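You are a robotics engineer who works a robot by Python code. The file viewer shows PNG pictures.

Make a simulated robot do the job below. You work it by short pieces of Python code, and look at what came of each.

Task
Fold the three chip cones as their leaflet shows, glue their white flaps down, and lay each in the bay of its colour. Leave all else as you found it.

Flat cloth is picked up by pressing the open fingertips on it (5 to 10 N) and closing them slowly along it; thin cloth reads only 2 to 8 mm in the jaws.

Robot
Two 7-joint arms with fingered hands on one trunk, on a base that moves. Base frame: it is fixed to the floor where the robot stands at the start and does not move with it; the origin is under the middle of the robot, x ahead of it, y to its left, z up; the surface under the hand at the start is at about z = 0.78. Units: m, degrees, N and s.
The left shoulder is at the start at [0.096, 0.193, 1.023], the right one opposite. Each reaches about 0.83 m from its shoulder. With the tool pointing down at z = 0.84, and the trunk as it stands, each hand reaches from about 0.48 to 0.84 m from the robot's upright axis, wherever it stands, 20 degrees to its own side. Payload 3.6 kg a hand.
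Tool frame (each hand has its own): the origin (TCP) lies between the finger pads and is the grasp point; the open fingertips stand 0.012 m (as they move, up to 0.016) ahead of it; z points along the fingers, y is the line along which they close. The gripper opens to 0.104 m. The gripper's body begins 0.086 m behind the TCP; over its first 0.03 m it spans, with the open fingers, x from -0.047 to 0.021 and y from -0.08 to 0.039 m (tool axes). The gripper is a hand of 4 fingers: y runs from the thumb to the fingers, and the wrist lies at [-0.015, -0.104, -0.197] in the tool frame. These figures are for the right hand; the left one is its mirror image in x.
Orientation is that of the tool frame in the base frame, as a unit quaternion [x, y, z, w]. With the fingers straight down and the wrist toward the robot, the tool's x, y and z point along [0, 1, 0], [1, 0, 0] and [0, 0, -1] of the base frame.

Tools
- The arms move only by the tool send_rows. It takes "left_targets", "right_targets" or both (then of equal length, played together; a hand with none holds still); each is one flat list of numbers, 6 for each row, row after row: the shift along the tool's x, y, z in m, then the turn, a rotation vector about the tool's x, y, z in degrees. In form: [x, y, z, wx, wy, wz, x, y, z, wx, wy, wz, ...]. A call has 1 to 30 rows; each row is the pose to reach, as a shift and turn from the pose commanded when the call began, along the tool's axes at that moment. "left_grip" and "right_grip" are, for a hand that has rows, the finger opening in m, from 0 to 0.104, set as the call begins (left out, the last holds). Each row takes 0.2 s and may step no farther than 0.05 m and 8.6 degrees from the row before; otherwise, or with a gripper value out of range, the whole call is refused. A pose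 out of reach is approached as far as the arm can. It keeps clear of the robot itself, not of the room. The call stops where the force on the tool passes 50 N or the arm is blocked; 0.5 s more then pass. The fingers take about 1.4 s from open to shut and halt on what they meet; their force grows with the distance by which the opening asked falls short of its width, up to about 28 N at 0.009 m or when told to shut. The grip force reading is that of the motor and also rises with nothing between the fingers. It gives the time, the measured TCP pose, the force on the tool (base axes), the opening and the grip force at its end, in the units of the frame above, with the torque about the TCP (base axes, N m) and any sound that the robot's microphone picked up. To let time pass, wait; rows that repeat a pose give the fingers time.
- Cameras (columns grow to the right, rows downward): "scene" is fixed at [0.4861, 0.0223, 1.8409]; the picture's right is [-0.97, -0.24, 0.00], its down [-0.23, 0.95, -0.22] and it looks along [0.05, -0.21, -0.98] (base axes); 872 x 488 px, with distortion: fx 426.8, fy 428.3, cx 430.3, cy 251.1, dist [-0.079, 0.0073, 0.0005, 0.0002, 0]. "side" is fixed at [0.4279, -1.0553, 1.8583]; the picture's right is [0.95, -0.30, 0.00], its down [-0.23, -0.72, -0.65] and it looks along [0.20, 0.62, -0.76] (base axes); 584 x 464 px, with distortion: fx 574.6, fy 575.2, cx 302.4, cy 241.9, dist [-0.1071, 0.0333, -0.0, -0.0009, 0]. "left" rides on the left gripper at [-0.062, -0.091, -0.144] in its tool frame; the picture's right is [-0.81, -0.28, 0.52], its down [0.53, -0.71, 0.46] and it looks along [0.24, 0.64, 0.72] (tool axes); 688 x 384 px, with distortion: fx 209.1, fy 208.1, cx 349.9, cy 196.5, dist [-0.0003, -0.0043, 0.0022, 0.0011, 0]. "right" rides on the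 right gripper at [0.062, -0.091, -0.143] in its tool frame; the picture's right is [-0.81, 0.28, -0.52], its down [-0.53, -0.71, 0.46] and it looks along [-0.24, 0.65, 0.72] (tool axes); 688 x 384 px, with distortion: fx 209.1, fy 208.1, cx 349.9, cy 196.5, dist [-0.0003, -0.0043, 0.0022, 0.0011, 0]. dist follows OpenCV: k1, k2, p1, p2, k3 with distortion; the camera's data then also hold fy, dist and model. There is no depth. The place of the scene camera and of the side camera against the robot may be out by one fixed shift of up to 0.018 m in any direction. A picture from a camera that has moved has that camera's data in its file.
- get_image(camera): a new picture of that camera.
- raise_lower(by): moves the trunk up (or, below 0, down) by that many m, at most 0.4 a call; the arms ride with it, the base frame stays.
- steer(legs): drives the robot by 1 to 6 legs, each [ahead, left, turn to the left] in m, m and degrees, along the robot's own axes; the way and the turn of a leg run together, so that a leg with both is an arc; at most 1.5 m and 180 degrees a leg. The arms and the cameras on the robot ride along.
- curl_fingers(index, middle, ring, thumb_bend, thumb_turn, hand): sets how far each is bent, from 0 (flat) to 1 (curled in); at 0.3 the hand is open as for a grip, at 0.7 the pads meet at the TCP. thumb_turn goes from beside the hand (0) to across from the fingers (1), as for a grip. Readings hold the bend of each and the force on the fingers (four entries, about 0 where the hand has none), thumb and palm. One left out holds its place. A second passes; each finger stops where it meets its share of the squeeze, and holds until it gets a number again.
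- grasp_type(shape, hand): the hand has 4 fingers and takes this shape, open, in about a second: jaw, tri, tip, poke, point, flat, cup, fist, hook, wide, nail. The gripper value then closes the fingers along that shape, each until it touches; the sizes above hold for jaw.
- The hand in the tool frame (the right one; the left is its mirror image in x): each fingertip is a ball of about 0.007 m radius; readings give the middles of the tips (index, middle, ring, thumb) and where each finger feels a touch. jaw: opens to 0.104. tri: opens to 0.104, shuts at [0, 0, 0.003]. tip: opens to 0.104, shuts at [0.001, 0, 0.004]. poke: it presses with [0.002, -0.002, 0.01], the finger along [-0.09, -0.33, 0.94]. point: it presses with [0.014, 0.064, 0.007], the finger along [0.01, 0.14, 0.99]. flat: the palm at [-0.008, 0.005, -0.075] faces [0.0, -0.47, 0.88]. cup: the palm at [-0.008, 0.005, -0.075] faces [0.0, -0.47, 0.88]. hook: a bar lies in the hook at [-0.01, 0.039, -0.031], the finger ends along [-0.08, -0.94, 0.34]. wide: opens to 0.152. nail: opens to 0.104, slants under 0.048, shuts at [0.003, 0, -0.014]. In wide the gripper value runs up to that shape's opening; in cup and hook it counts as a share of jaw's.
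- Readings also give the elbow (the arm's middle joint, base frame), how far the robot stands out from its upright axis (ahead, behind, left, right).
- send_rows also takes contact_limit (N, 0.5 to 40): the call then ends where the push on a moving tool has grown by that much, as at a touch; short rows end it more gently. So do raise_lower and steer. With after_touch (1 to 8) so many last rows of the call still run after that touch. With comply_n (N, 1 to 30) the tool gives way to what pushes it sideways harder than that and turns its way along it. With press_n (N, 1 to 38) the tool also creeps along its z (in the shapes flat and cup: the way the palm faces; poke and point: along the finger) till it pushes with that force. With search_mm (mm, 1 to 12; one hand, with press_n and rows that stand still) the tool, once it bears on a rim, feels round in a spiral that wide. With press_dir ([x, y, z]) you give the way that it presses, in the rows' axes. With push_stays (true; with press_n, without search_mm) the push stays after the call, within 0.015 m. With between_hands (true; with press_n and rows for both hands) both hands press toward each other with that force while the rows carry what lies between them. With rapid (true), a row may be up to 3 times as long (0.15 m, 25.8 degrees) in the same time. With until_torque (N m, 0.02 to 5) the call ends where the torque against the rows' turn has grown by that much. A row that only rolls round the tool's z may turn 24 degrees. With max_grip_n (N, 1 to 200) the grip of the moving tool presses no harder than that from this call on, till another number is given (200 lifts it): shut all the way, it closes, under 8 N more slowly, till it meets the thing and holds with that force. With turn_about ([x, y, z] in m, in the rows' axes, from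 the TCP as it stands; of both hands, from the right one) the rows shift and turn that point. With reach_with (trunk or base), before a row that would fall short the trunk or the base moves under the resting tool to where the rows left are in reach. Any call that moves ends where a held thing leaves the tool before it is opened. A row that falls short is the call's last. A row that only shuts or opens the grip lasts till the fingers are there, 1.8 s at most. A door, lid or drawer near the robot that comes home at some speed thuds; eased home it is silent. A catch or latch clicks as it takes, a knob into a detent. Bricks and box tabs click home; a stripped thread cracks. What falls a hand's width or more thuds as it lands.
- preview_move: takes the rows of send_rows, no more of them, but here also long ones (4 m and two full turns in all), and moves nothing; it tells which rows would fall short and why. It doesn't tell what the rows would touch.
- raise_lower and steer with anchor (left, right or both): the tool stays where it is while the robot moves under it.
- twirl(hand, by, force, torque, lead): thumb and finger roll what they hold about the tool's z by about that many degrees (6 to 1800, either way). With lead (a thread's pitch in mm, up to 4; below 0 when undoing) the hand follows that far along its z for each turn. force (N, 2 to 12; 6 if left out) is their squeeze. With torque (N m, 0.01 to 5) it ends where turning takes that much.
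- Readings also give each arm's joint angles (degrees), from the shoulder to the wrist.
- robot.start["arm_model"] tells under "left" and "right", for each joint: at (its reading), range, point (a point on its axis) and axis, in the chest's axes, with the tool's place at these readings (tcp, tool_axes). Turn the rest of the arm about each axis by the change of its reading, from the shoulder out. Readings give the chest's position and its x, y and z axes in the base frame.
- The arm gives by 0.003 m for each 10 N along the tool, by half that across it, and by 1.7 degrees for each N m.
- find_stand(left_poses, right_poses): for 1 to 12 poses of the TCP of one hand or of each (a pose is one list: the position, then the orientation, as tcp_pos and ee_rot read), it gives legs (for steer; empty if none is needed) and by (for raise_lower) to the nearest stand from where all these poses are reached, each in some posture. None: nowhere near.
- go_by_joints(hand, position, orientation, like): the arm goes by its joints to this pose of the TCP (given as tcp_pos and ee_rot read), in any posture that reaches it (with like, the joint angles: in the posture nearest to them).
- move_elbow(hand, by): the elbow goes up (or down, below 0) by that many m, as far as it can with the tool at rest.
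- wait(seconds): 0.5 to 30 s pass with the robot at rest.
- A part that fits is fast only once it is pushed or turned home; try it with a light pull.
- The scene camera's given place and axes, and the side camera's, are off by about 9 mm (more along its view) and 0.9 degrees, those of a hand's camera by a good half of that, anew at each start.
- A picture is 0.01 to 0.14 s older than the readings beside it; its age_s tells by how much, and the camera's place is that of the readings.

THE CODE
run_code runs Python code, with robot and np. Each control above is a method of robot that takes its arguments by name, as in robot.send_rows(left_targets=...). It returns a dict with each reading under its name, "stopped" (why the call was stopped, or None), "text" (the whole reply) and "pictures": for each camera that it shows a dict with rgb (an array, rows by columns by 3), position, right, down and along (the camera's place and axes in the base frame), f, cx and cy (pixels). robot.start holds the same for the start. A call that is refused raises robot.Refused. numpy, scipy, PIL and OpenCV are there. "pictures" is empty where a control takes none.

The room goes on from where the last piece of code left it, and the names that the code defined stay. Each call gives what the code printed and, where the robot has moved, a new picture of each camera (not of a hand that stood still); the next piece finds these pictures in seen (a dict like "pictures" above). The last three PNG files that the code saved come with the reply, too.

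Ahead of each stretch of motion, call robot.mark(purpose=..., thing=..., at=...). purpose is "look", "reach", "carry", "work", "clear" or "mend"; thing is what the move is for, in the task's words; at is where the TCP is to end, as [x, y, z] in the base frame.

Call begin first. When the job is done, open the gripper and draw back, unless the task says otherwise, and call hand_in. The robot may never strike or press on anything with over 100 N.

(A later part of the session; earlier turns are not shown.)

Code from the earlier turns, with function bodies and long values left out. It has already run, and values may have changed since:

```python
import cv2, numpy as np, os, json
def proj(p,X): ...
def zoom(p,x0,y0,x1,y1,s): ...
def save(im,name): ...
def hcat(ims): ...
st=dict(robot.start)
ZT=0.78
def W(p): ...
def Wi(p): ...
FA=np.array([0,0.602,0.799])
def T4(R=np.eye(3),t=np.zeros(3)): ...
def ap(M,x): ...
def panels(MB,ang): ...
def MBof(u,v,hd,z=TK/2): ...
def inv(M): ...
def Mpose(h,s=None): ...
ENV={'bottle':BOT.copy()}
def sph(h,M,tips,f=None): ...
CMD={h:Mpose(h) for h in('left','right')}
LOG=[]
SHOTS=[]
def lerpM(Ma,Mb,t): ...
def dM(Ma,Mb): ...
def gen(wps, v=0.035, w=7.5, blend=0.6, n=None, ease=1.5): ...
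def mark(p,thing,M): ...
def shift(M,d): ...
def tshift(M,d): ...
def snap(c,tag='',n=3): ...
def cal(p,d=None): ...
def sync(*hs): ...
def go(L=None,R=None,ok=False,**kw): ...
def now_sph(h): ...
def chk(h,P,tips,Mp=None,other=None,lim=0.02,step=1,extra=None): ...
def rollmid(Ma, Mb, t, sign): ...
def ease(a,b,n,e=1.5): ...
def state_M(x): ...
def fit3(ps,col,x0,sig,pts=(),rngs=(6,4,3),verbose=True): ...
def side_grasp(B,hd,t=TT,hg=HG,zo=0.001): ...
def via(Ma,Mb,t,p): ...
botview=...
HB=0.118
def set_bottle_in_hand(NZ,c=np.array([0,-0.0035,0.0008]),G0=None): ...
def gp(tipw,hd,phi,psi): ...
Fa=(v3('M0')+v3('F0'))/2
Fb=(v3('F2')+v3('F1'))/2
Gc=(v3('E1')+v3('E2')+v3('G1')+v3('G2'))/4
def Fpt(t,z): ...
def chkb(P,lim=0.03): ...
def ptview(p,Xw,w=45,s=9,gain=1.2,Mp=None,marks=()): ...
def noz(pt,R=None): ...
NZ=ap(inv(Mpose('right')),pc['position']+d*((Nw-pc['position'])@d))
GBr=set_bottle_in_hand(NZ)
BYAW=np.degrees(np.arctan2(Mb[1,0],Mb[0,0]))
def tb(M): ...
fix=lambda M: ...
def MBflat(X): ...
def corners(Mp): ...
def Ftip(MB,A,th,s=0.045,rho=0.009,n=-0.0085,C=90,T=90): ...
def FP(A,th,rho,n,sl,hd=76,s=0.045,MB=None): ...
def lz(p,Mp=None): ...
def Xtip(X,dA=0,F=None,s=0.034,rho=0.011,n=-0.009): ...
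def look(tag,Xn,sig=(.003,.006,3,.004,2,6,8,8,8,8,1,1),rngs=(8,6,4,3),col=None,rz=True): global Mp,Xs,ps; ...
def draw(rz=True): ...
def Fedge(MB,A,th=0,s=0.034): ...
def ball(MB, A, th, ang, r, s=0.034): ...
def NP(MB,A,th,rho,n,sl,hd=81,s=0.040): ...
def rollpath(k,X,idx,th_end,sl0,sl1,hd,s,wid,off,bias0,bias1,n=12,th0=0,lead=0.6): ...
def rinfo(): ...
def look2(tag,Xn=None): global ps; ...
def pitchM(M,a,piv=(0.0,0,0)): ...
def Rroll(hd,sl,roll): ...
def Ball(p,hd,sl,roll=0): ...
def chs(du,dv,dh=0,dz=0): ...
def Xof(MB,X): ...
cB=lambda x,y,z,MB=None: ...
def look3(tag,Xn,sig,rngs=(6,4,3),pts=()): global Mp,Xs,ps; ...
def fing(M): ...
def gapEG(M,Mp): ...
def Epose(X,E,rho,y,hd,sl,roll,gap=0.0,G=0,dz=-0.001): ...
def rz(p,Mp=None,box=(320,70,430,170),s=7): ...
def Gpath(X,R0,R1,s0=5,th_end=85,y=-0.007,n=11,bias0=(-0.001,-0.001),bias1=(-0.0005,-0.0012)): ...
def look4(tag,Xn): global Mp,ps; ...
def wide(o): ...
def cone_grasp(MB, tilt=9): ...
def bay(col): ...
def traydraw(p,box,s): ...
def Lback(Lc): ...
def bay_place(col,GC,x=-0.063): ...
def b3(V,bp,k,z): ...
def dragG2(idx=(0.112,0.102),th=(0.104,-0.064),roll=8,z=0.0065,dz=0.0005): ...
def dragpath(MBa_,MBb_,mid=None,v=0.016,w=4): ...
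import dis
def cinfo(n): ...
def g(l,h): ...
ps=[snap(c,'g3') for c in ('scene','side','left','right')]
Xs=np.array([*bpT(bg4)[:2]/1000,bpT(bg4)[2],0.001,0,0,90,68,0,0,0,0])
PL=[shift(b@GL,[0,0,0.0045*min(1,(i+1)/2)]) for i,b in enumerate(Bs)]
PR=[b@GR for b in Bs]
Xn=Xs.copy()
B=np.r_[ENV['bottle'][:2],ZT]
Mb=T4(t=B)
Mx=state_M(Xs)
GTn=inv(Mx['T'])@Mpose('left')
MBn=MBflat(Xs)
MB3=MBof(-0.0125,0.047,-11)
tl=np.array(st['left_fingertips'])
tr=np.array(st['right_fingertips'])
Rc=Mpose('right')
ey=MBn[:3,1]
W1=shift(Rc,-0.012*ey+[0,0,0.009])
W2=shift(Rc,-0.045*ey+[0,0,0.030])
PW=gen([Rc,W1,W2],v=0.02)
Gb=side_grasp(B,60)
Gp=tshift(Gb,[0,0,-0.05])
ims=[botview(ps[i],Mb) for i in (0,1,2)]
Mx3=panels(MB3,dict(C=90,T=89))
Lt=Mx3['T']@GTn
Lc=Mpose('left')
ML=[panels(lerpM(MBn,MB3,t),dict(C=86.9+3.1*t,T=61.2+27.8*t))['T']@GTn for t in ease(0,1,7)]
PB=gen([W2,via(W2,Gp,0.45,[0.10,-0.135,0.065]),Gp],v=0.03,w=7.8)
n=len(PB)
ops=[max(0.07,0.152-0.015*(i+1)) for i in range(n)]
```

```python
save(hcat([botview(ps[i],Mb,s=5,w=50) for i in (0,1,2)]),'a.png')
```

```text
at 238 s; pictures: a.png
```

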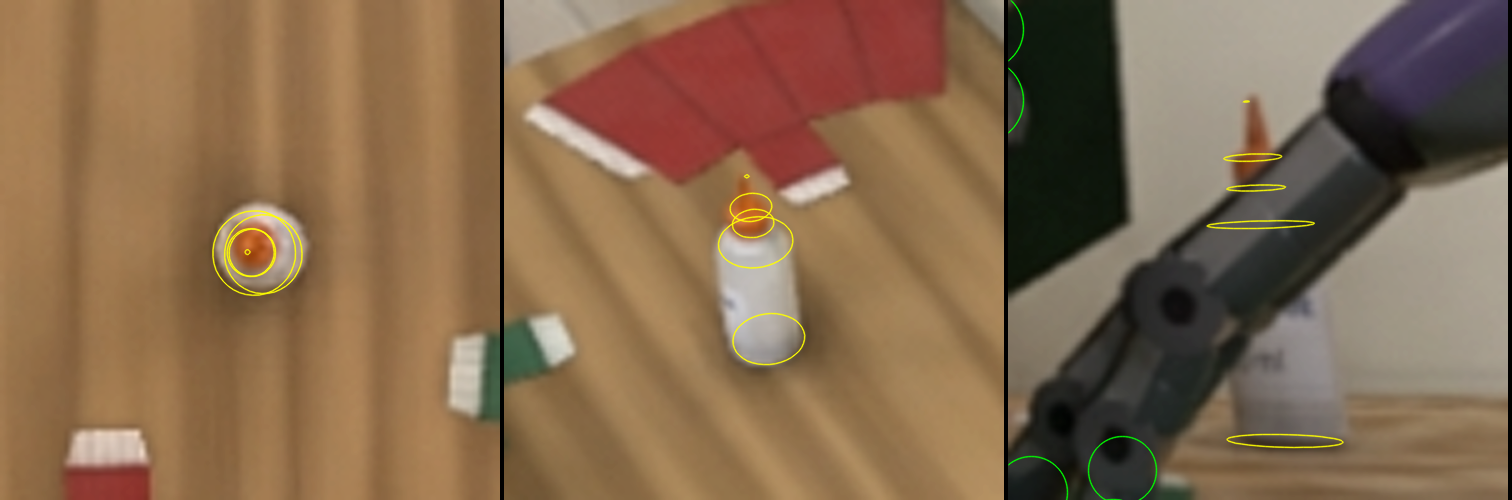

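```python
sync('right')
B=W([0.2465,-0.042,0]); Gb=side_grasp(B,60); Gp=tshift(Gb,[0,0,-0.05])
PB=gen([W2,via(W2,Gp,0.45,[0.10,-0.135,0.065]),Gp],v=0.03,w=7.8)
mark('clear','green chip cone',W2)
r=go(R=PW,ok=True); print(r['stopped'])
assert r['stopped'] is None
mark('reach','glue bottle',Gp)
r=go(L=ML+[ML[-1]]*(len(PB)-len(ML)),R=PB,right_grip=0.07)
Xn=np.array([-0.0125,0.047,-11,0.001,0,0,90,88,1,1,0,0.])
look('g6',Xn,rz=False)
save(hcat([botview(ps[i],T4(t=B),s=5,w=w_) if w_==50 else cv2.resize(botview(ps[i],T4(t=B),s=3,w=w_),(500,500)) for i,w_ in ((0,50),(1,50),(3,100))]),'c.png')
```

```text
t 240.2 stopped: None
 right: uvz [ 31.1 -99.1  22.7] err [ 1.9  2.2 -0.7] 1.1deg F [-0.8  0.3 -0.3] open 0.1521 grip 0.0 ff [0.0, 0.0, 0.0, 0.0, 0.0, 0.1] q [114, 31, -74, 85, 85, -65, -12] el [-160. -424.  191.]
  left_touch: [[-0.0073, 0.002, 0.0045], [0.0102, -0.0015, 0.0037], [0.0264, -0.0038, 0.0], [0.001, -0.0006, 0.003]] | right joints allow a turn about the tool's z of: [170.0, -70.0]
None
t 244.0 stopped: None
 left: uvz [ 6.4 42.  64.8] err [ 0.7 -0.4  0.6] 0.4deg F [-0.5  0.1  0.3] open 0.0 grip 18.5 ff [10.3, 6.9, 1.2, 0.1, 17.3, 0.0] q [80, 57, -72, 103, -112, -39, 166] el [-393.  322.  110.]
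 right: uvz [223.8 -83.1  57.5] err [ 1.9  1.6 -1.7] 1.0deg F [-0.1 -0.5 -0.2] open 0.0701 grip 0.0 ff [0.1, 0.0, 0.0, 0.0, 0.0, 0.0] q [82, 10, -30, 70, 10, -30, 98] el [-214. -333.   38.]
  left_touch: [[-0.0068, 0.0016, 0.0026], [0.011, -0.0002, 0.0028], [0.0259, -0.0032, 0.0001], [0.0012, -0.0012, 0.0024]] | left joints allow a turn about the tool's z of: [110.0, -200.0] | right joints allow a turn about the tool's z of: [90.0, -70.0]
fit n 232 u,v,z mm [-12.2  48.8   2. ] hd,pitch,roll [-13.    1.   -0.9] {'C': 91.8, 'T': 81.4, 'A': 0.4, 'F': 2.4, 'E': 0.1, 'G': 0.0}
box (np.int64(439), np.int64(306), np.int64(559), np.int64(426))
box (np.int64(82), np.int64(147), np.int64(202), np.int64(267))
B {'M1': [-19.3, 16.6, 2.5], 'M2': [-4.2, 81.1, 1.5], 'N1': [94.4, 2.2, 0.4], 'N2': [103.5, 43.1, -0.3]}
T {'M3': [2.7, 77.7, 66.6], 'M4': [-10.3, 14.5, 73.8], 'N3': [107.9, 41.0, 42.2], 'N4': [99.9, 1.1, 46.6]}
A {'M0': [-20.8, -52.2, 3.8], 'N0': [93.1, -42.1, 1.2]}
F {'F0': [-16.0, -66.1, 4.5], 'F1': [67.5, -59.0, 2.6]}
G {'G1': [155.1, -6.3, -0.7], 'G2': [162.1, 23.9, -1.2]}
at 244 s; pictures: scene, right, left, side, a.png, b.png, c.png
```

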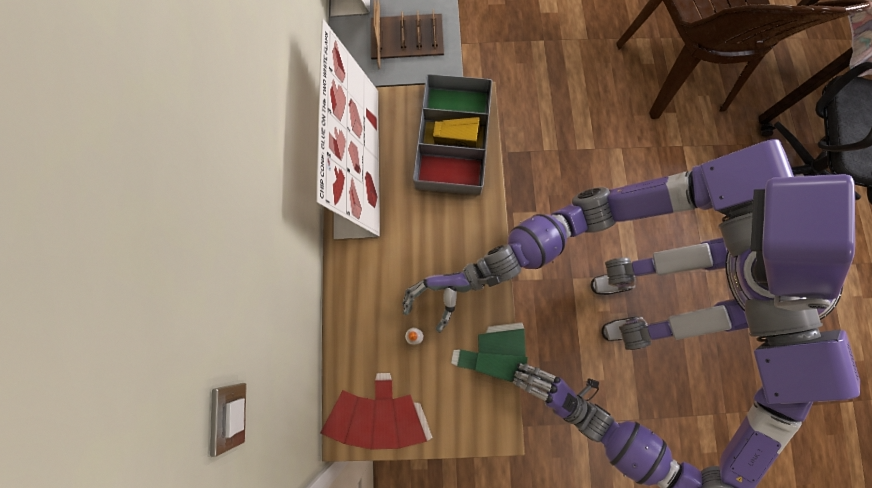

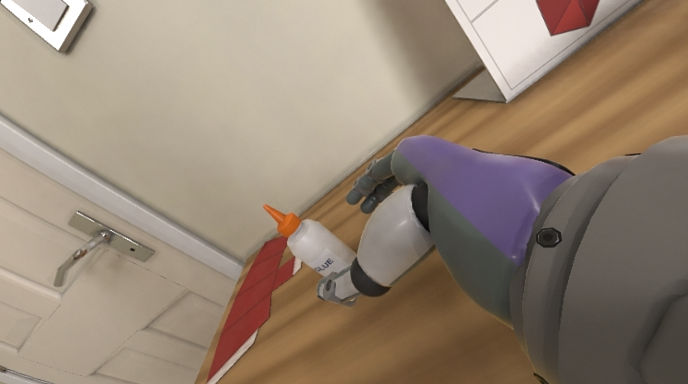

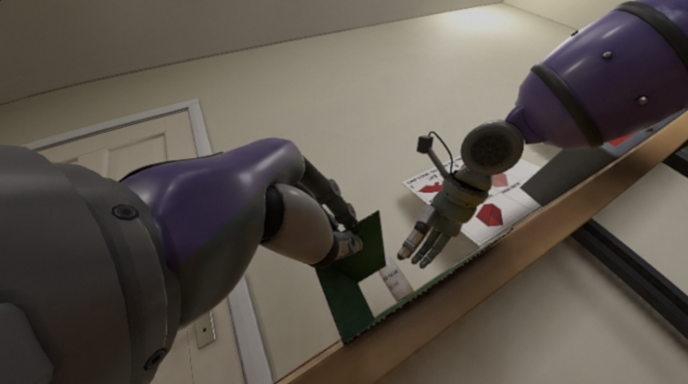

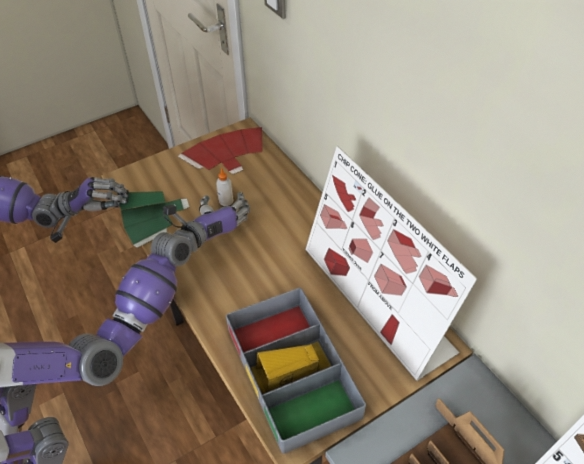

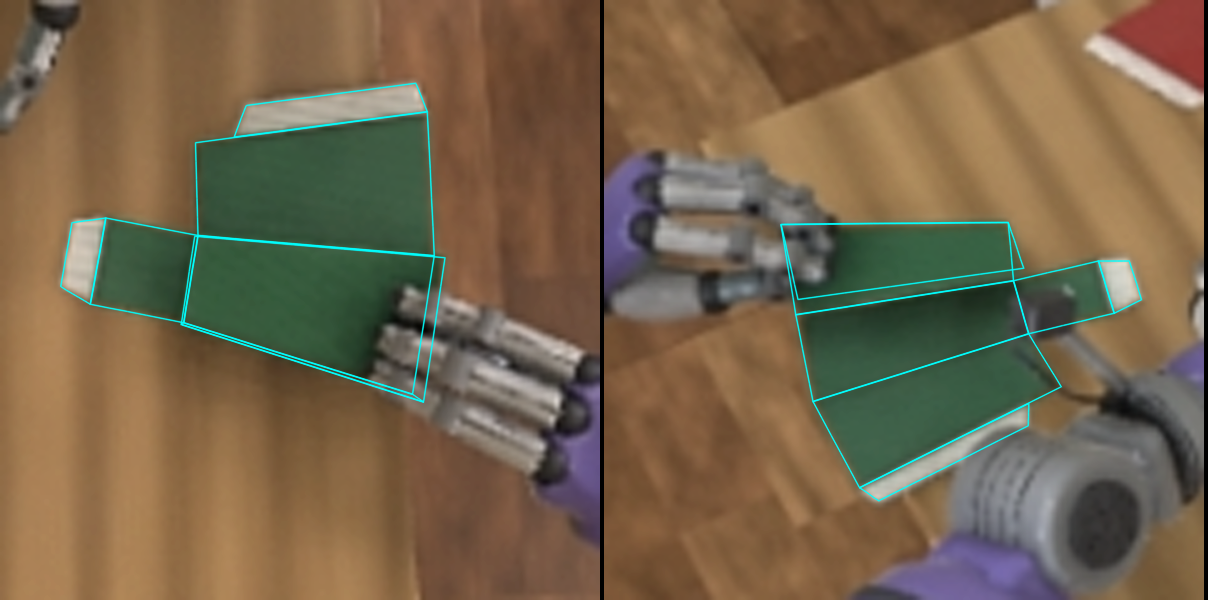

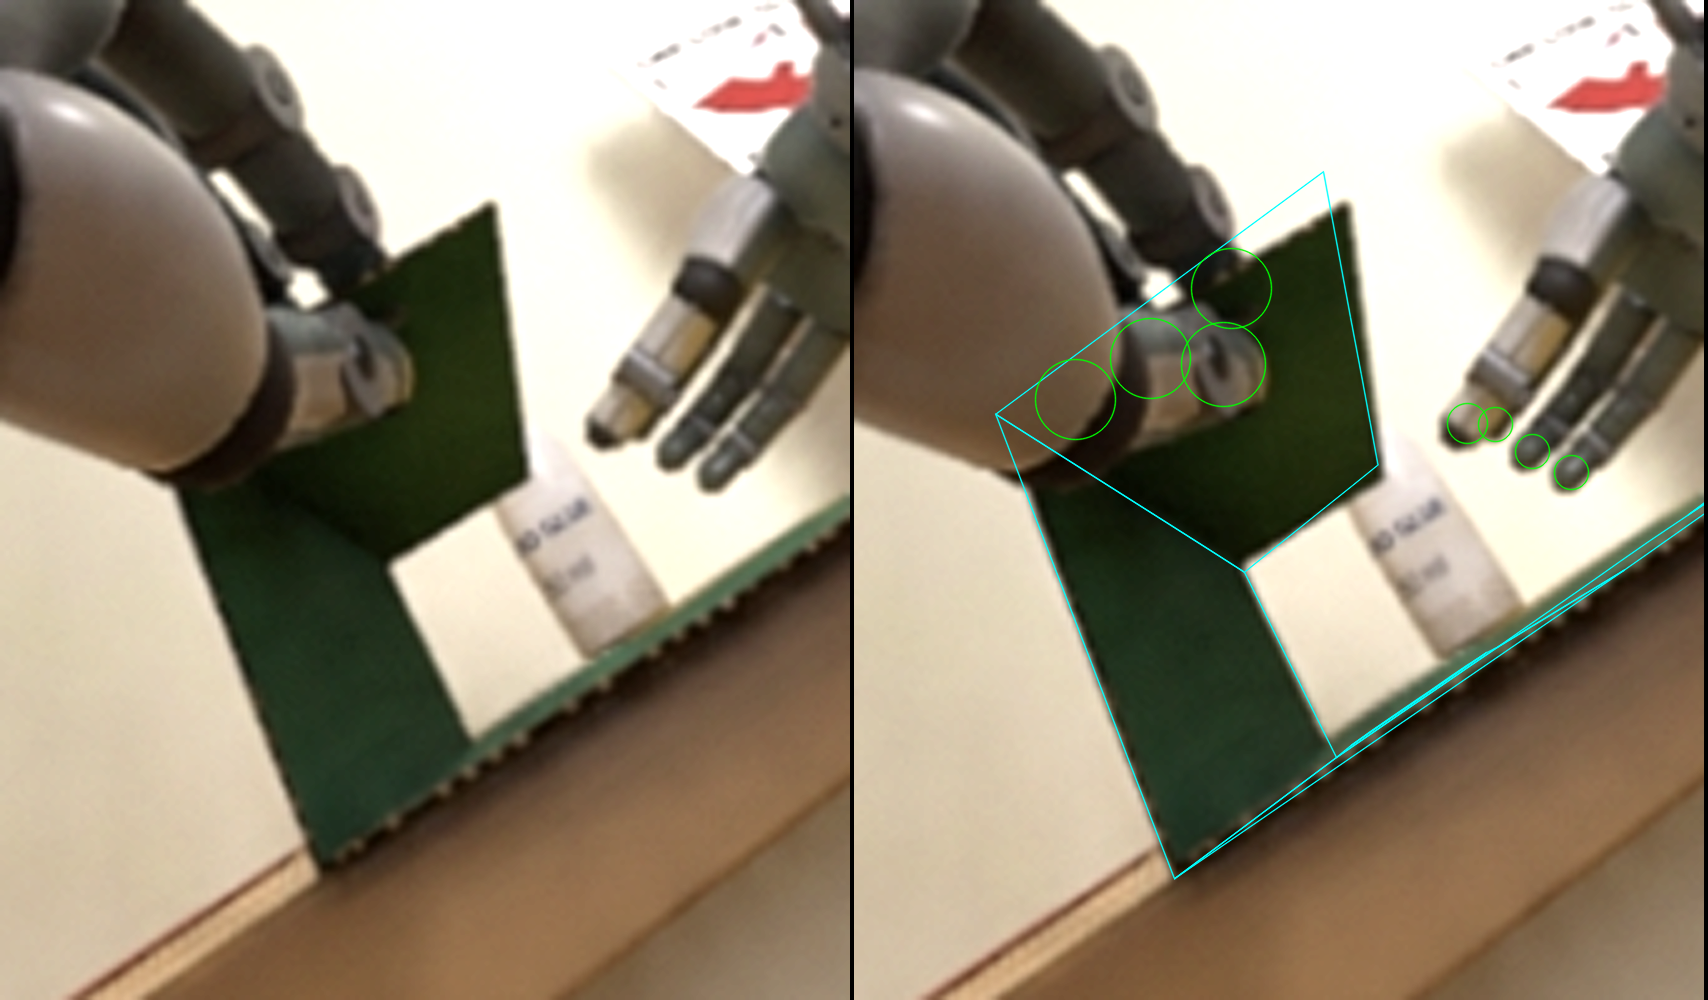

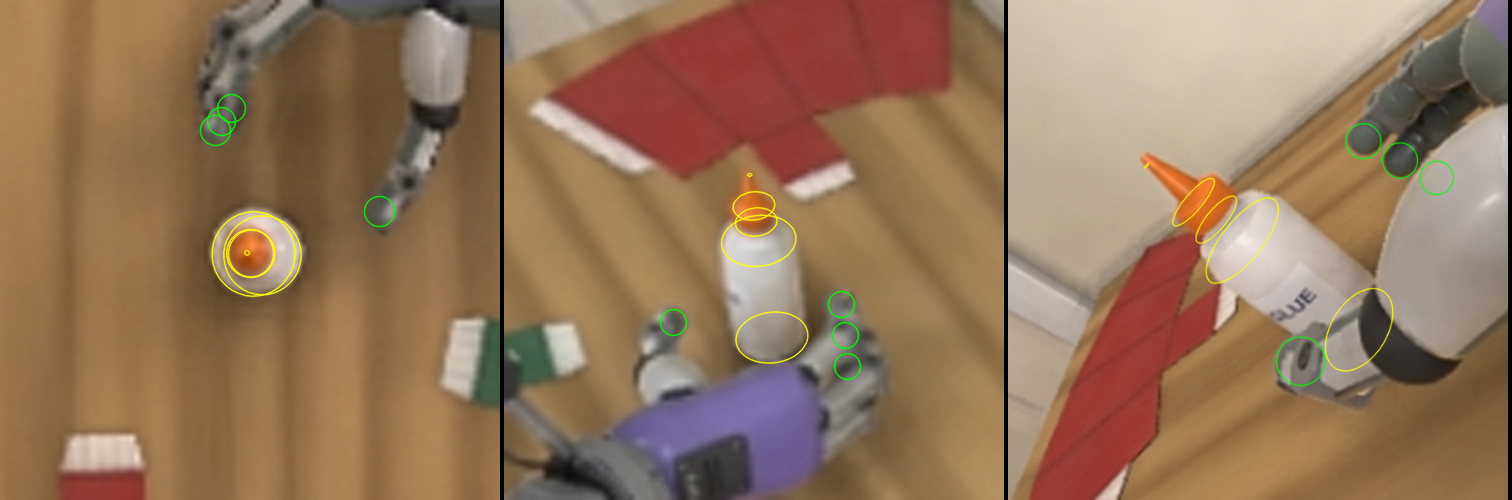

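```python
Xg6=Xs.copy()
sync('right')
B=W([0.2468,-0.0422,0]); Gb=side_grasp(B,60)
mark('reach','glue bottle',Gb)
r=go(R=gen([CMD['right'],Gb],v=0.016))
r=go(R=[Gb]*8,right_grip=0.0,max_grip_n=7)
print(np.array(st['right_fingertips']).round(4), st.get('right_touch'))
print(LOG[39]['right_fingertips'],LOG[39].get('right_touch'))
ps=[snap(c,'b1') for c in ('scene','side','left','right')]
Mb=Mpose('right')@GBr
print(GBr.round(4),NZ,tb(Mb))
save(hcat([botview(ps[0],Mb,s=5,w=50),botview(ps[1],Mb,s=5,w=50),cv2.resize(botview(ps[3],Mb,s=3,w=130),(500,500))]),'a.png')
```

```text
t 245.4 stopped: None
 right: uvz [246.3 -44.2  46.3] err [-0.  -1.2  0. ] 0.7deg F [0.7 0.5 0.6] open 0.0701 grip 0.0 ff [0.1, 0.1, 0.1, 0.0, 0.0, 0.0] q [87, 2, -28, 54, 5, -23, 99] el [-203. -287.   60.]
  left_touch: [[-0.0074, 0.001, 0.0031], [0.0095, -0.0009, 0.0037], [0.0258, -0.0042, -0.0003], [0.0006, -0.0008, 0.0025]] | right joints allow a turn about the tool's z of: [70.0, -40.0]
t 248.7 stopped: None
 right: uvz [246.1 -44.1  46.3] err [-0.2 -1.1  0. ] 0.5deg F [0.  0.  0.7] open 0.0319 grip 7.0 ff [4.2, 1.7, 1.5, 0.0, 7.6, 0.0] q [87, 2, -28, 55, 4, -23, 99] el [-203. -287.   60.]
  left_mean force: [0.06, -0.05, 0.81] | left_touch: [[-0.0074, 0.0021, 0.0029], [0.0122, -0.0021, 0.0032], [0.0261, -0.0043, 0.0006], [0.001, -0.0012, 0.0029]] | right_mean force: [0.03, -0.15, 0.25] | right_touch: [[0.0063, 0.0157, 0.0035], [-0.0114, 0.0159, 0.0039], [-0.0269, 0.0155, 0.0023], [0.0013, -0.0205, 0.0024]] | right joints allow a turn about the tool's z of: [70.0, -40.0]
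[[ 0.0063  0.0213  0.0042]
 [-0.0104  0.0221  0.0027]
 [-0.028   0.019  -0.0003]
 [ 0.0014 -0.0273  0.0033]] [[0.0063, 0.0157, 0.0035], [-0.0114, 0.0159, 0.0039], [-0.0269, 0.0155, 0.0023], [0.0013, -0.0205, 0.0024]]
[[0.006, 0.0185, 0.004], [-0.0109, 0.0208, 0.0044], [-0.0286, 0.0189, -0.0006], [-0.0004, -0.0265, 0.0029]] [[0.005, 0.0137, 0.0026], [-0.0112, 0.0157, 0.0021], [-0.0279, 0.0143, 0.0007], [-0.0008, -0.0216, 0.0015]]
[[ 0.009   0.3554  0.9347 -0.0423]
 [ 0.9889 -0.1417  0.0444 -0.0055]
 [ 0.1483  0.9239 -0.3528  0.0168]
 [ 0.      0.      0.      1.    ]] [ 0.068  -0.0003 -0.0249] [243.9 -36.7   1.1]
at 249 s; pictures: scene, right, side, a.png
```

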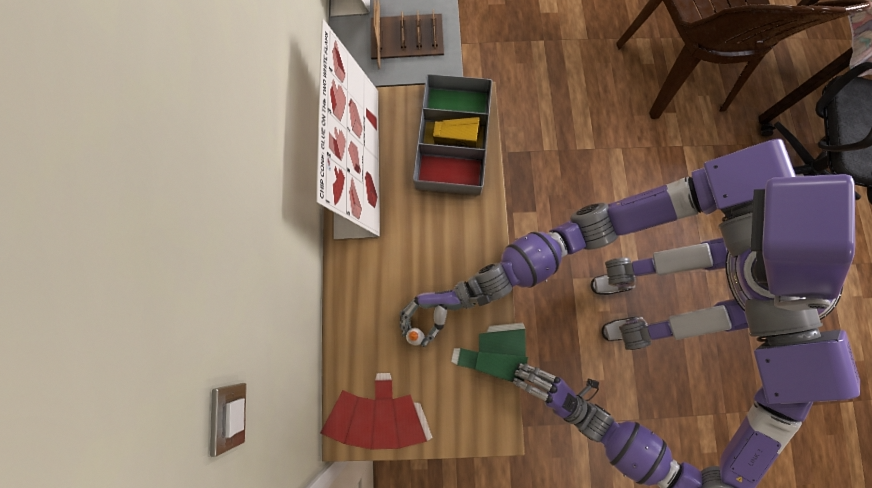

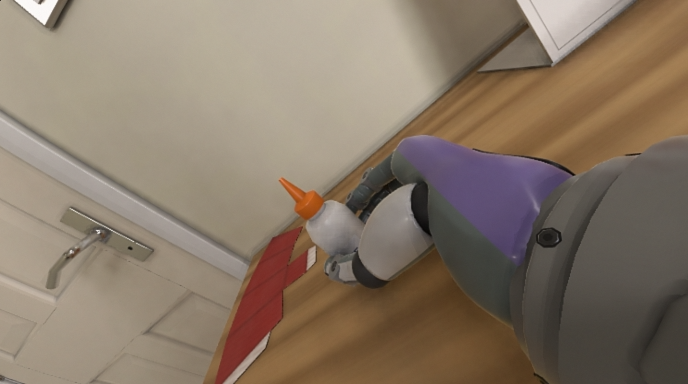

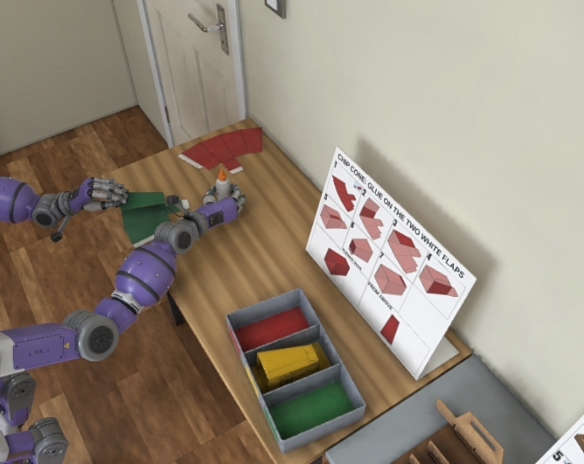

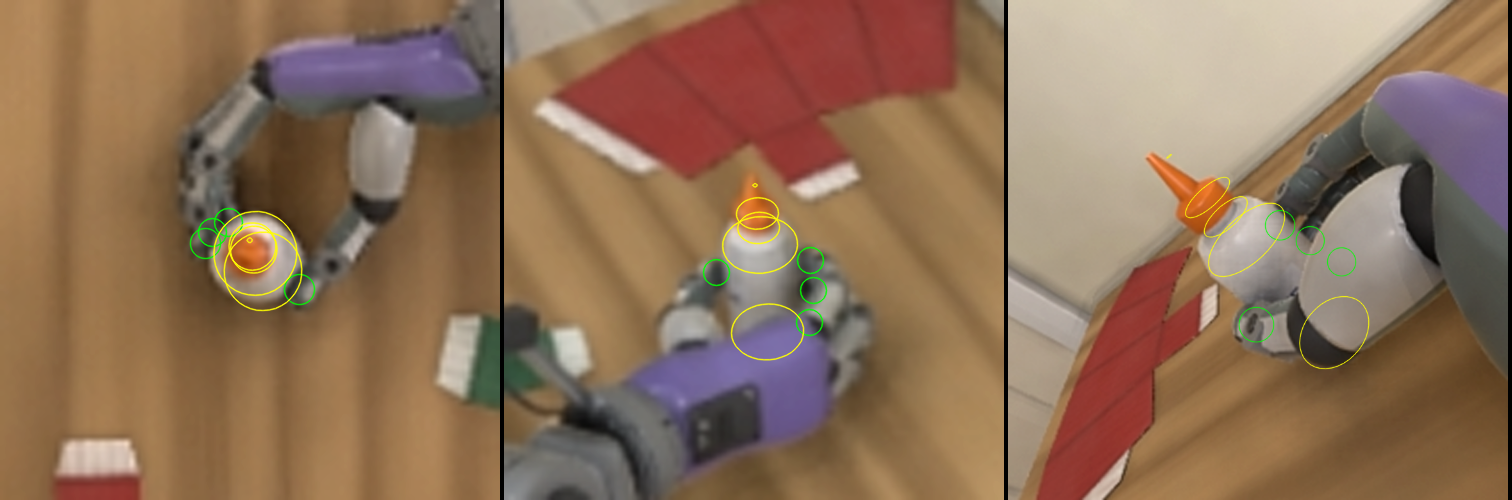

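```python
print([ (i.opname,i.argval) for i in dis.get_instructions(set_bottle_in_hand) if 'GLOBAL' in i.opname or 'RETURN' in i.opname])
print(HB,Fa,Fb,Gc,FA)
Mr=Mpose('right')
def nozzle_px(p,guess,rad=12):
    pc=cal(p); return proj(pc,guess)
NZn=ap(inv(Mr),B+[0,0,HB]); print(NZn.round(4), (inv(Mr)@T4(t=B)).round(4))
dis.dis(noz)
```

```text
[('LOAD_GLOBAL', 'unit'), ('LOAD_GLOBAL', 'GBr'), ('LOAD_GLOBAL', 'Rot'), ('LOAD_GLOBAL', 'T4'), ('LOAD_GLOBAL', 'HB'), ('RETURN_VALUE', None)]
0.118 [ 0.0182 -0.1066  0.    ] [ 0.1035 -0.0791  0.    ] [ 0.1676 -0.0005  0.    ] [0.    0.602 0.799]
[ 0.0698 -0.0007 -0.0165] [[ 0.0721  0.2475  0.9662 -0.0442]
 [ 0.9646 -0.2635 -0.0045 -0.0002]
 [ 0.2535  0.9324 -0.2578  0.0139]
 [ 0.      0.      0.      1.    ]]
  5           RESUME                   0
              LOAD_GLOBAL              1 (place_tip + NULL)
              LOAD_FAST                1 (R)
              POP_JUMP_IF_NOT_NONE    16 (to L1)
              LOAD_GLOBAL              2 (Rg_)
              LOAD_GLOBAL              4 (NZ)
              LOAD_FAST                0 (pt)
              CALL                     3
              RETURN_VALUE
      L1:     LOAD_FAST                1 (R)
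              LOAD_GLOBAL              4 (NZ)
              LOAD_FAST                0 (pt)
              CALL                     3
              RETURN_VALUE
at 249 s; pictures: none, as the robot has not moved
```

```python
GBr_y=GBr.copy(); NZ_y=NZ.copy()
NZ=np.array([0.0695,-0.002,-0.0175])
GBr=set_bottle_in_hand(NZ,c=np.array([0,-0.0025,0.002]))
print(GBr.round(4))
Mb=Mr@GBr
save(hcat([botview(ps[0],Mb,s=5,w=50),botview(ps[1],Mb,s=5,w=50),cv2.resize(botview(ps[3],Mb,s=3,w=130),(500,500))]),'a.png')
Xs=Xg6.copy(); Xs[7]=87; Xs[3]=0.001; Xs[4]=0.3; Xs[5]=-0.4; Xs[9]=0.5
Mx=state_M(Xs); tl=np.array(st['left_fingertips']); tr=np.array(st['right_fingertips'])
oL=now_sph('left')
F0=gp(Fpt(0.15,0.015),45,20,10)
print(tb(F0),dM(Gb,F0),(Wi(Fpt(0.15,0))*1e3).round(1),(Wi(Fpt(0.88,0))*1e3).round(1))
G1=shift(Gb,[0,0,0.03])
for sign in (1,-1):
    Mm=rollmid(G1,F0,0.5,sign); print(sign,dM(G1,Mm),dM(Mm,F0))
Mm=via(G1,F0,0.5,[0.14,-0.11,0.11])
PG=gen([Gb,G1,Mm,shift(F0,[0,0,0.015]),F0],v=0.03,w=8)
print(len(PG))
chk('right',PG,tr,Mp=Mx,other=oL,lim=0.03); chkb(PG)
print([(Wi(ap(m,NZ))*1e3).round(0).tolist() for m in PG])
```

```text
[[ 0.0323  0.2683  0.9628 -0.0441]
 [ 0.9895 -0.1441  0.0069 -0.0028]
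 [ 0.1406  0.9525 -0.2701  0.0144]
 [ 0.      0.      0.      1.    ]]
[ 18.4 -46.5  83.9] (np.float64(0.23098599267619263), np.float64(174.97000220750675)) [ -5.1 -58.    2.1] [ 60.1 -52.5   1.5]
Traceback (most recent call last):
  File "code155", line 14, in <module>
    Mm=rollmid(G1,F0,0.5,sign); print(sign,dM(G1,Mm),dM(Mm,F0))
                                           ~~^^^^^^^
  File "code14", line 6, in dM
    def dM(Ma,Mb): return np.linalg.norm(Ma[:3,3]-Mb[:3,3]),np.degrees(Rot.from_matrix(Ma[:3,:3].T@Mb[:3,:3]).magnitude())
                                                  ~~^^^^^^
IndexError: index 3 is out of bounds for axis 1 with size 3
at 249 s; pictures: a.png
```

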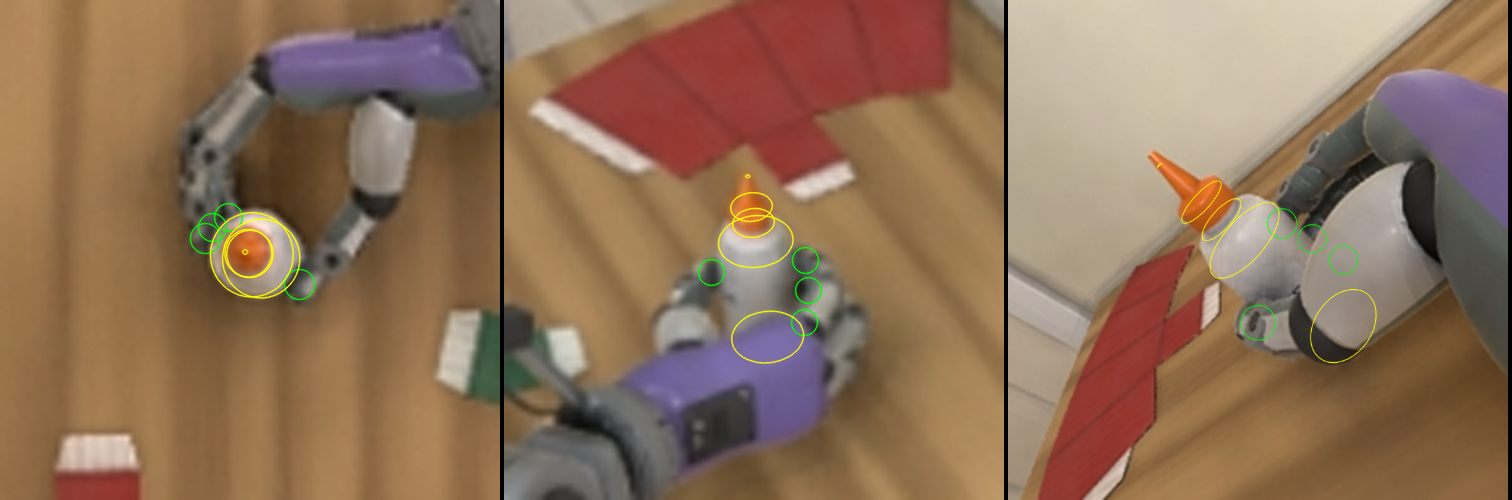

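```python
print([(i,s['tag'],s['cam']) for i,s in enumerate(SHOTS) if s['cam']=='right'])
```

```text
[(3, 'start', 'right'), (5, 'stand', 'right'), (9, 'pre drag y', 'right'), (10, 'dragged y', 'right'), (14, 'drag y2', 'right'), (16, 'drag y3', 'right'), (18, 'drag y4', 'right'), (22, 'hold y', 'right'), (25, 'pre pinch y', 'right'), (28, 'pinch y', 'right'), (29, 'C50', 'right'), (31, 'T68', 'right'), (33, 'slid', 'right'), (36, 'T90', 'right'), (39, 'pre bottle R', 'right'), (42, 'bottle held', 'right'), (43, 'bottle held', 'right'), (45, 'nozzle over F', 'right'), (47, 'nozzle on F', 'right'), (49, 'nozzle on F', 'right'), (51, 'F glued', 'right'), (54, 'over G', 'right'), (57, 'G glued', 'right'), (58, 'bottle upright', 'right'), (61, 'flat', 'right'), (63, 'under A', 'right'), (68, 'now', 'right'), (72, 'A22', 'right'), (76, 'thumbdown', 'right'), (80, 'thumbdown', 'right'), (84, 'A88', 'right'), (88, 'A78', 'right'), (92, 'repinch', 'right'), (96, 'repinch', 'right'), (100, 'repinch', 'right'), (104, 'sq', 'right'), (108, 'sq2', 'right'), (112, 'F40', 'right'), (116, 'edge', 'right'), (120, 'rest', 'right'), (124, 'Aup', 'right'), (128, 'F90', 'right'), (132, 'Fpress', 'right'), (136, 'Ftest', 'right'), (140, 'tilt', 'right'), (144, 'under', 'right'), (148, 'E35', 'right'), (152, 'E84', 'right'), (156, 'G84', 'right'), (160, 'Gpress', 'right'), (164, 'Gtest', 'right'), (169, 'cone', 'right'), (172, 'conegrip', 'right'), (175, 'overbay', 'right'), (178, 'g', 'right'), (181, 'bay', 'right'), (185, 'g0', 'right'), (189, 'g1', 'right'), (193, 'g2', 'right'), (197, 'g3', 'right'), (201, 'g4', 'right'), (205, 'g5', 'right'), (209, 'g6', 'right'), (213, 'b1', 'right')]
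at 249 s; pictures: none, as the robot has not moved
```

```python
ims=[]
for i,nz in ((42,NZ_y),(45,NZ_y),(51,NZ_y),(57,NZ_y),(58,NZ_y),(213,NZ)):
    p=SHOTS[i]; im=np.clip(zoom(p,265,150,335,230,4),0,255).astype(np.uint8).copy()
    uv=proj(cal(p),ap(p['M'],nz)); uv=np.ravel(uv)
    cv2.drawMarker(im,(int((uv[0]-265+0.5)*4),int((uv[1]-150+0.5)*4)),(0,255,255),cv2.MARKER_CROSS,12)
    print(i,uv.round(1)); ims.append(im)
save(hcat(ims),'a.png')
```

```text
42 [284.  173.7]
45 [283.2 174.3]
51 [284.7 176.6]
57 [284.4 178.5]
58 [283.7 176.1]
213 [280.7 181.4]
at 249 s; pictures: a.png
```

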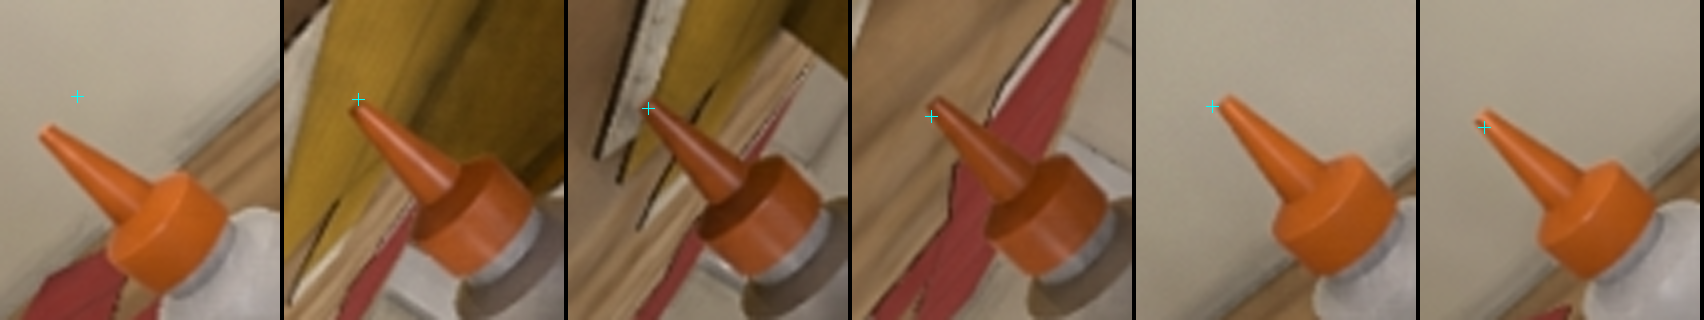

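```python
NZ=np.array([0.0695,-0.001,-0.021]); GBr=set_bottle_in_hand(NZ,c=np.array([0,-0.0025,0.002]))
F0=gp(Fpt(0.15,0.012),45,20,10)
G1=shift(Gb,[0,0,0.025])
for sign in (1,-1):
    Ra,Rb=rollmid(G1,F0,0.33,sign),rollmid(G1,F0,0.72,sign)
    PG=gen([Gb,G1,T4(Ra,W([0.17,-0.085,0.10])),T4(Rb,W([0.07,-0.075,0.115])),shift(F0,[0,0,0.012]),F0],v=0.03,w=8.3)
    print(sign,len(PG))
    try:
        chk('right',PG,tr,Mp=Mx,other=oL,lim=0.03); chkb(PG)
    except Exception as e: print('fail',e)
    print([(Wi(ap(m,NZ))*1e3).round(0).tolist() for m in PG[::2]])
```

```text
1 25
right 25 rows margin 6 maxstep 169 (array([ 88.,   2., -29.,  56.,   6., -24.,  99.]), array([  47.,  -12.,  -13.,  120., -153.,   56.,   60.]))
    table:22(ring7@0) bottle:-7(idx7@1) T:19(idx4@24) other:30(mid4/idx5@24)
    bottle table:2(b@0)
[[244.0, -45.0, 129.0], [237.0, -65.0, 148.0], [226.0, -93.0, 149.0], [213.0, -118.0, 144.0], [196.0, -135.0, 134.0], [175.0, -145.0, 121.0], [151.0, -147.0, 105.0], [123.0, -143.0, 88.0], [94.0, -133.0, 72.0], [64.0, -117.0, 56.0], [36.0, -95.0, 40.0], [8.0, -70.0, 29.0], [-5.0, -58.0, 14.0]]
-1 25
right 25 rows margin 23 maxstep 6 (array([ 88.,   2., -29.,  56.,   6., -24.,  99.]), array([ 115.,   38., -101.,  120.,  -19.,  -45.,    7.]))
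    table:22(ring7@0) bottle:-7(idx7@1) T:19(idx4@24) other:30(mid4/idx5@24)
    bottle table:2(b@0)
[[244.0, -45.0, 128.0], [221.0, -41.0, 148.0], [189.0, -38.0, 149.0], [158.0, -36.0, 146.0], [127.0, -33.0, 137.0], [98.0, -31.0, 124.0], [71.0, -30.0, 109.0], [47.0, -31.0, 93.0], [28.0, -36.0, 76.0], [14.0, -42.0, 59.0], [4.0, -48.0, 43.0], [-2.0, -55.0, 30.0], [-5.0, -58.0, 14.0]]
at 249 s; pictures: none, as the robot has not moved
```

```python
ENV_b=ENV['bottle']; ENV['bottle']=np.array([5.,5.,0.78])
mark('carry','glue bottle',F0)
r=go(R=PG)
ps=[snap(c,'gF') for c in ('scene','side','left','right')]
Mr=Mpose('right'); nzw=ap(Mr,NZ); print((Wi(nzw)*1e3).round(1),(Wi(Fpt(0.15,0))*1e3).round(1))
save(hcat([ptview(ps[i],nzw,w=30,s=8,Mp=Mx) for i in (0,1)]+[ptview(ps[2],nzw,w=40,s=6,Mp=Mx)]),'a.png')
save(hcat([ptview(ps[3],nzw,w=50,s=8,Mp=Mx),ptview(ps[3],nzw,w=50,s=8)]),'b.png')
```

```text
t 254.4 stopped: None
 right: uvz [ 18.9 -44.9  82.5] err [0.1 1.5 0.8] 0.2deg F [-1.1 -0.  -0.6] open 0.0318 grip 7.1 ff [3.1, 2.7, 1.4, 0.0, 7.4, 0.1] q [111, 38, -96, 120, -18, -44, 2] el [-184. -463.  166.]
  left_touch: [[-0.0048, 0.0012, 0.0034], [0.0096, -0.0011, 0.0039], [0.0261, -0.0055, 0.0004], [0.0009, -0.0008, 0.0037]] | right_touch: [[0.0051, 0.0164, 0.0031], [-0.0111, 0.0163, 0.0042], [-0.0267, 0.015, 0.0017], [0.0, -0.0212, 0.0032]] | right joints allow a turn about the tool's z of: [210.0, -150.0]
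[ -4.9 -56.1  14.8] [ -5.1 -58.    2.1]
box (np.int64(488), np.int64(296), np.int64(548), np.int64(356))
box (np.int64(108), np.int64(209), np.int64(168), np.int64(269))
box (np.int64(443), np.int64(188), np.int64(523), np.int64(268))
box (np.int64(233), np.int64(128), np.int64(333), np.int64(228))
box (np.int64(233), np.int64(128), np.int64(333), np.int64(228))
at 254 s; pictures: scene, right, side, a.png, b.png
```

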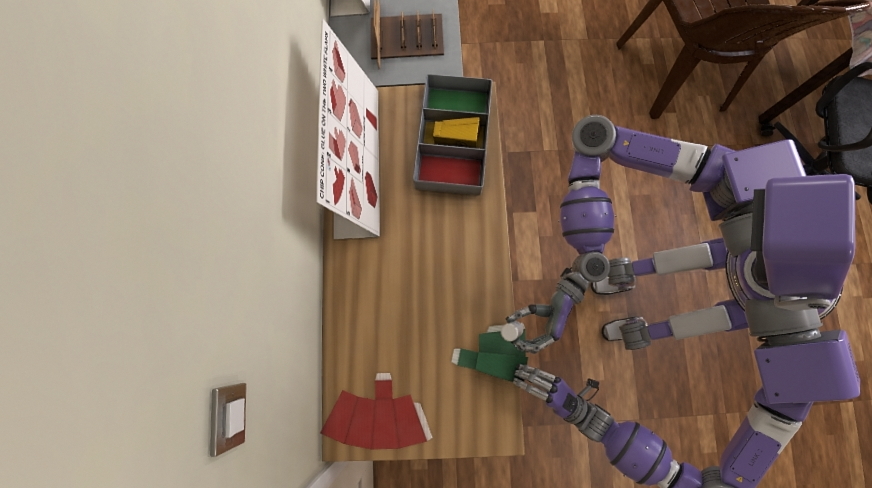

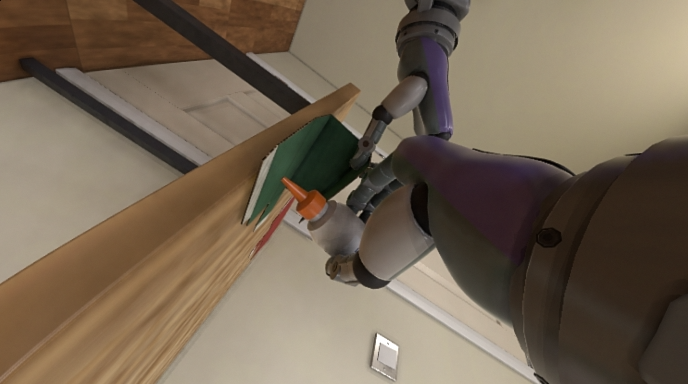

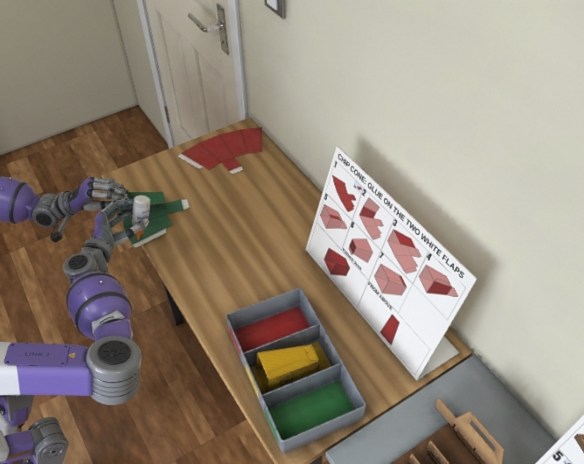

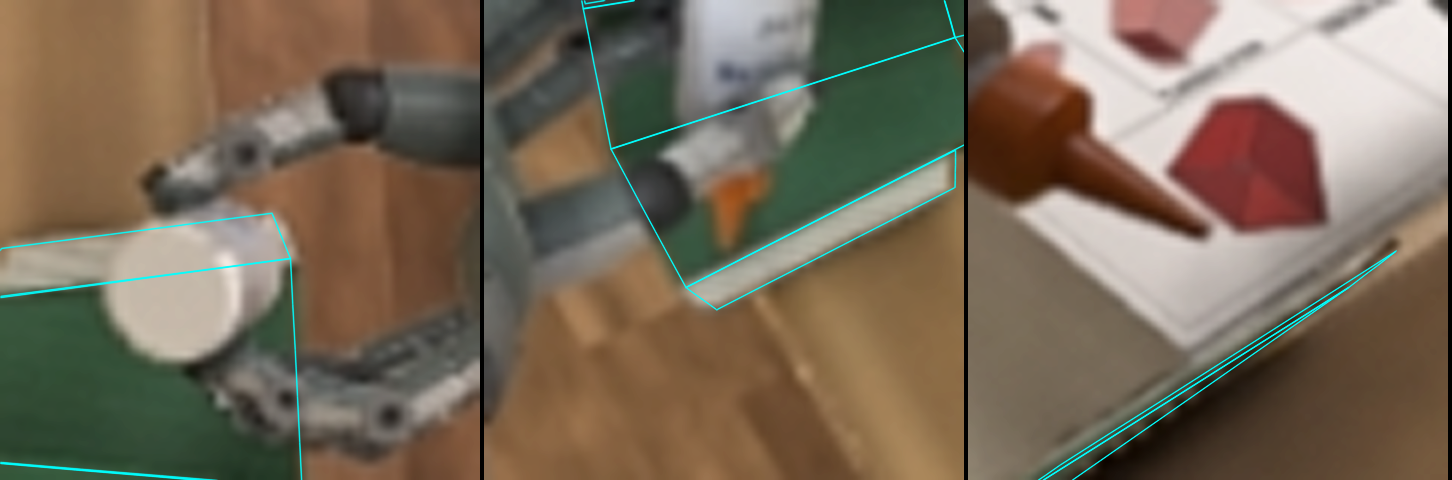

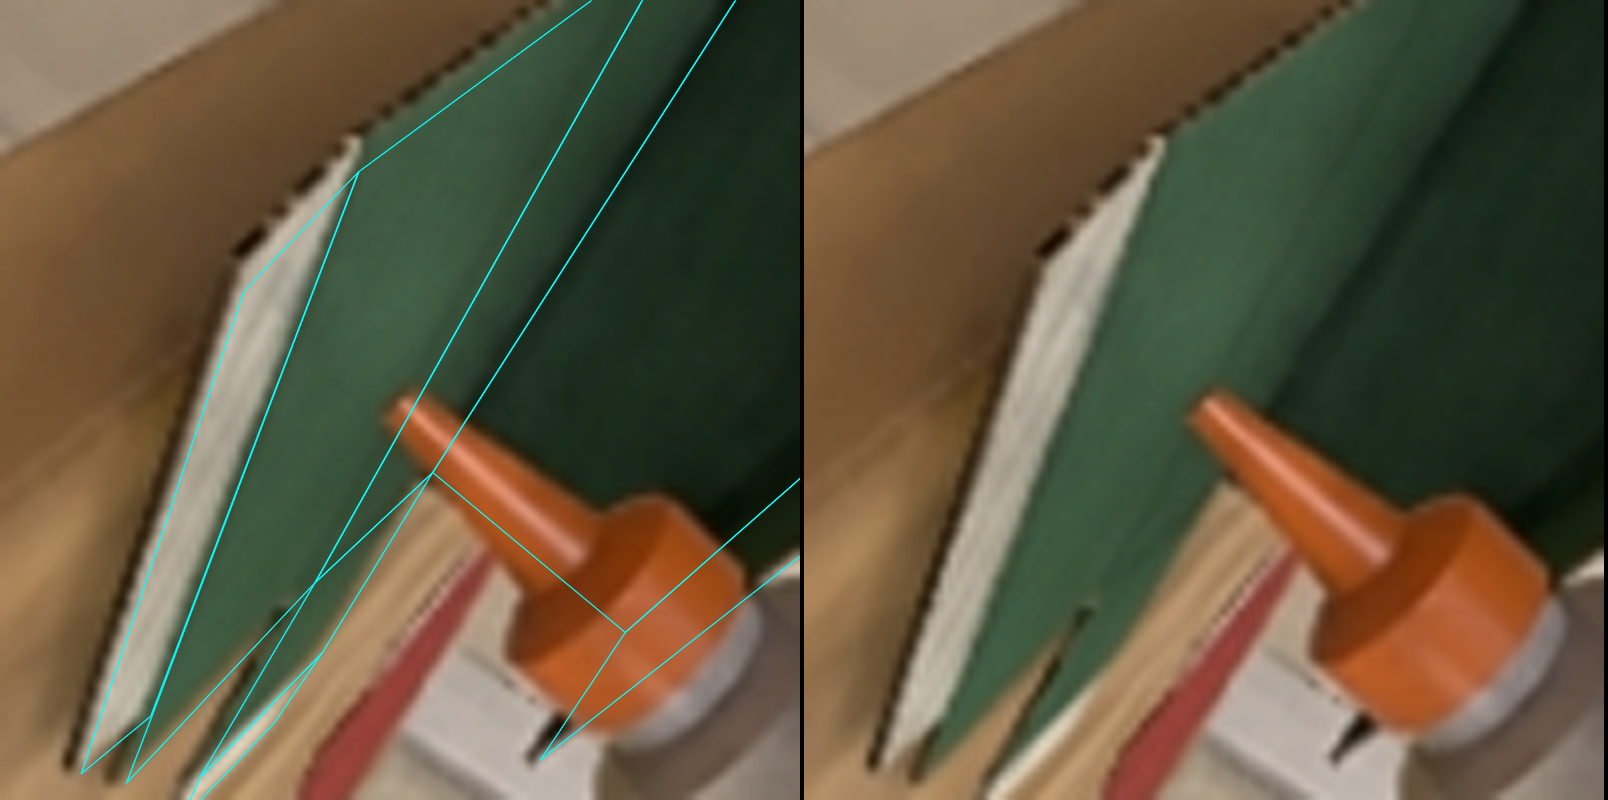

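```python
Xn=Xs.copy(); Xn[0]-=0.002
Xs=fit3(ps,'green',Xn,(0.003,0.003,2,0.002,1,2,4,4,2,2,1,1),rngs=(5,4,3))
Mx=state_M(Xs); corners(Mx)
save(hcat([ptview(ps[i],ap(Mx['B'],[0.08,-0.03,0]),w=50,s=6,Mp=Mx) for i in (0,1)]),'a.png')
save(hcat([ptview(ps[3],nzw,w=70,s=6,Mp=Mx),lz(ps[2],Mx)]),'b.png')
```

```text
fit n 358 u,v,z mm [-12.6  48.9   0.9] hd,pitch,roll [-14.2   0.2  -0.5] {'C': 91.3, 'T': 87.8, 'A': -0.4, 'F': 1.7, 'E': 0.3, 'G': 0.0}
B {'M1': [-20.4, 16.9, 1.2], 'M2': [-4.0, 81.0, 0.7], 'N1': [92.9, 0.1, 0.8], 'N2': [103.0, 40.8, 0.4]}
T {'M3': [2.0, 77.8, 65.9], 'M4': [-14.0, 14.8, 66.1], 'N3': [106.7, 38.7, 42.9], 'N4': [96.8, -1.1, 43.0]}
A {'M0': [-23.4, -51.9, 1.2], 'N0': [90.7, -44.2, 0.8]}
F {'F0': [-19.0, -65.9, 1.6], 'F1': [64.7, -60.6, 1.3]}
G {'G1': [153.5, -9.7, 0.8], 'G2': [161.1, 20.3, 0.6]}
box (np.int64(443), np.int64(301), np.int64(543), np.int64(401))
box (np.int64(103), np.int64(169), np.int64(203), np.int64(269))
box (np.int64(213), np.int64(108), np.int64(353), np.int64(248))
at 254 s; pictures: a.png, b.png
```

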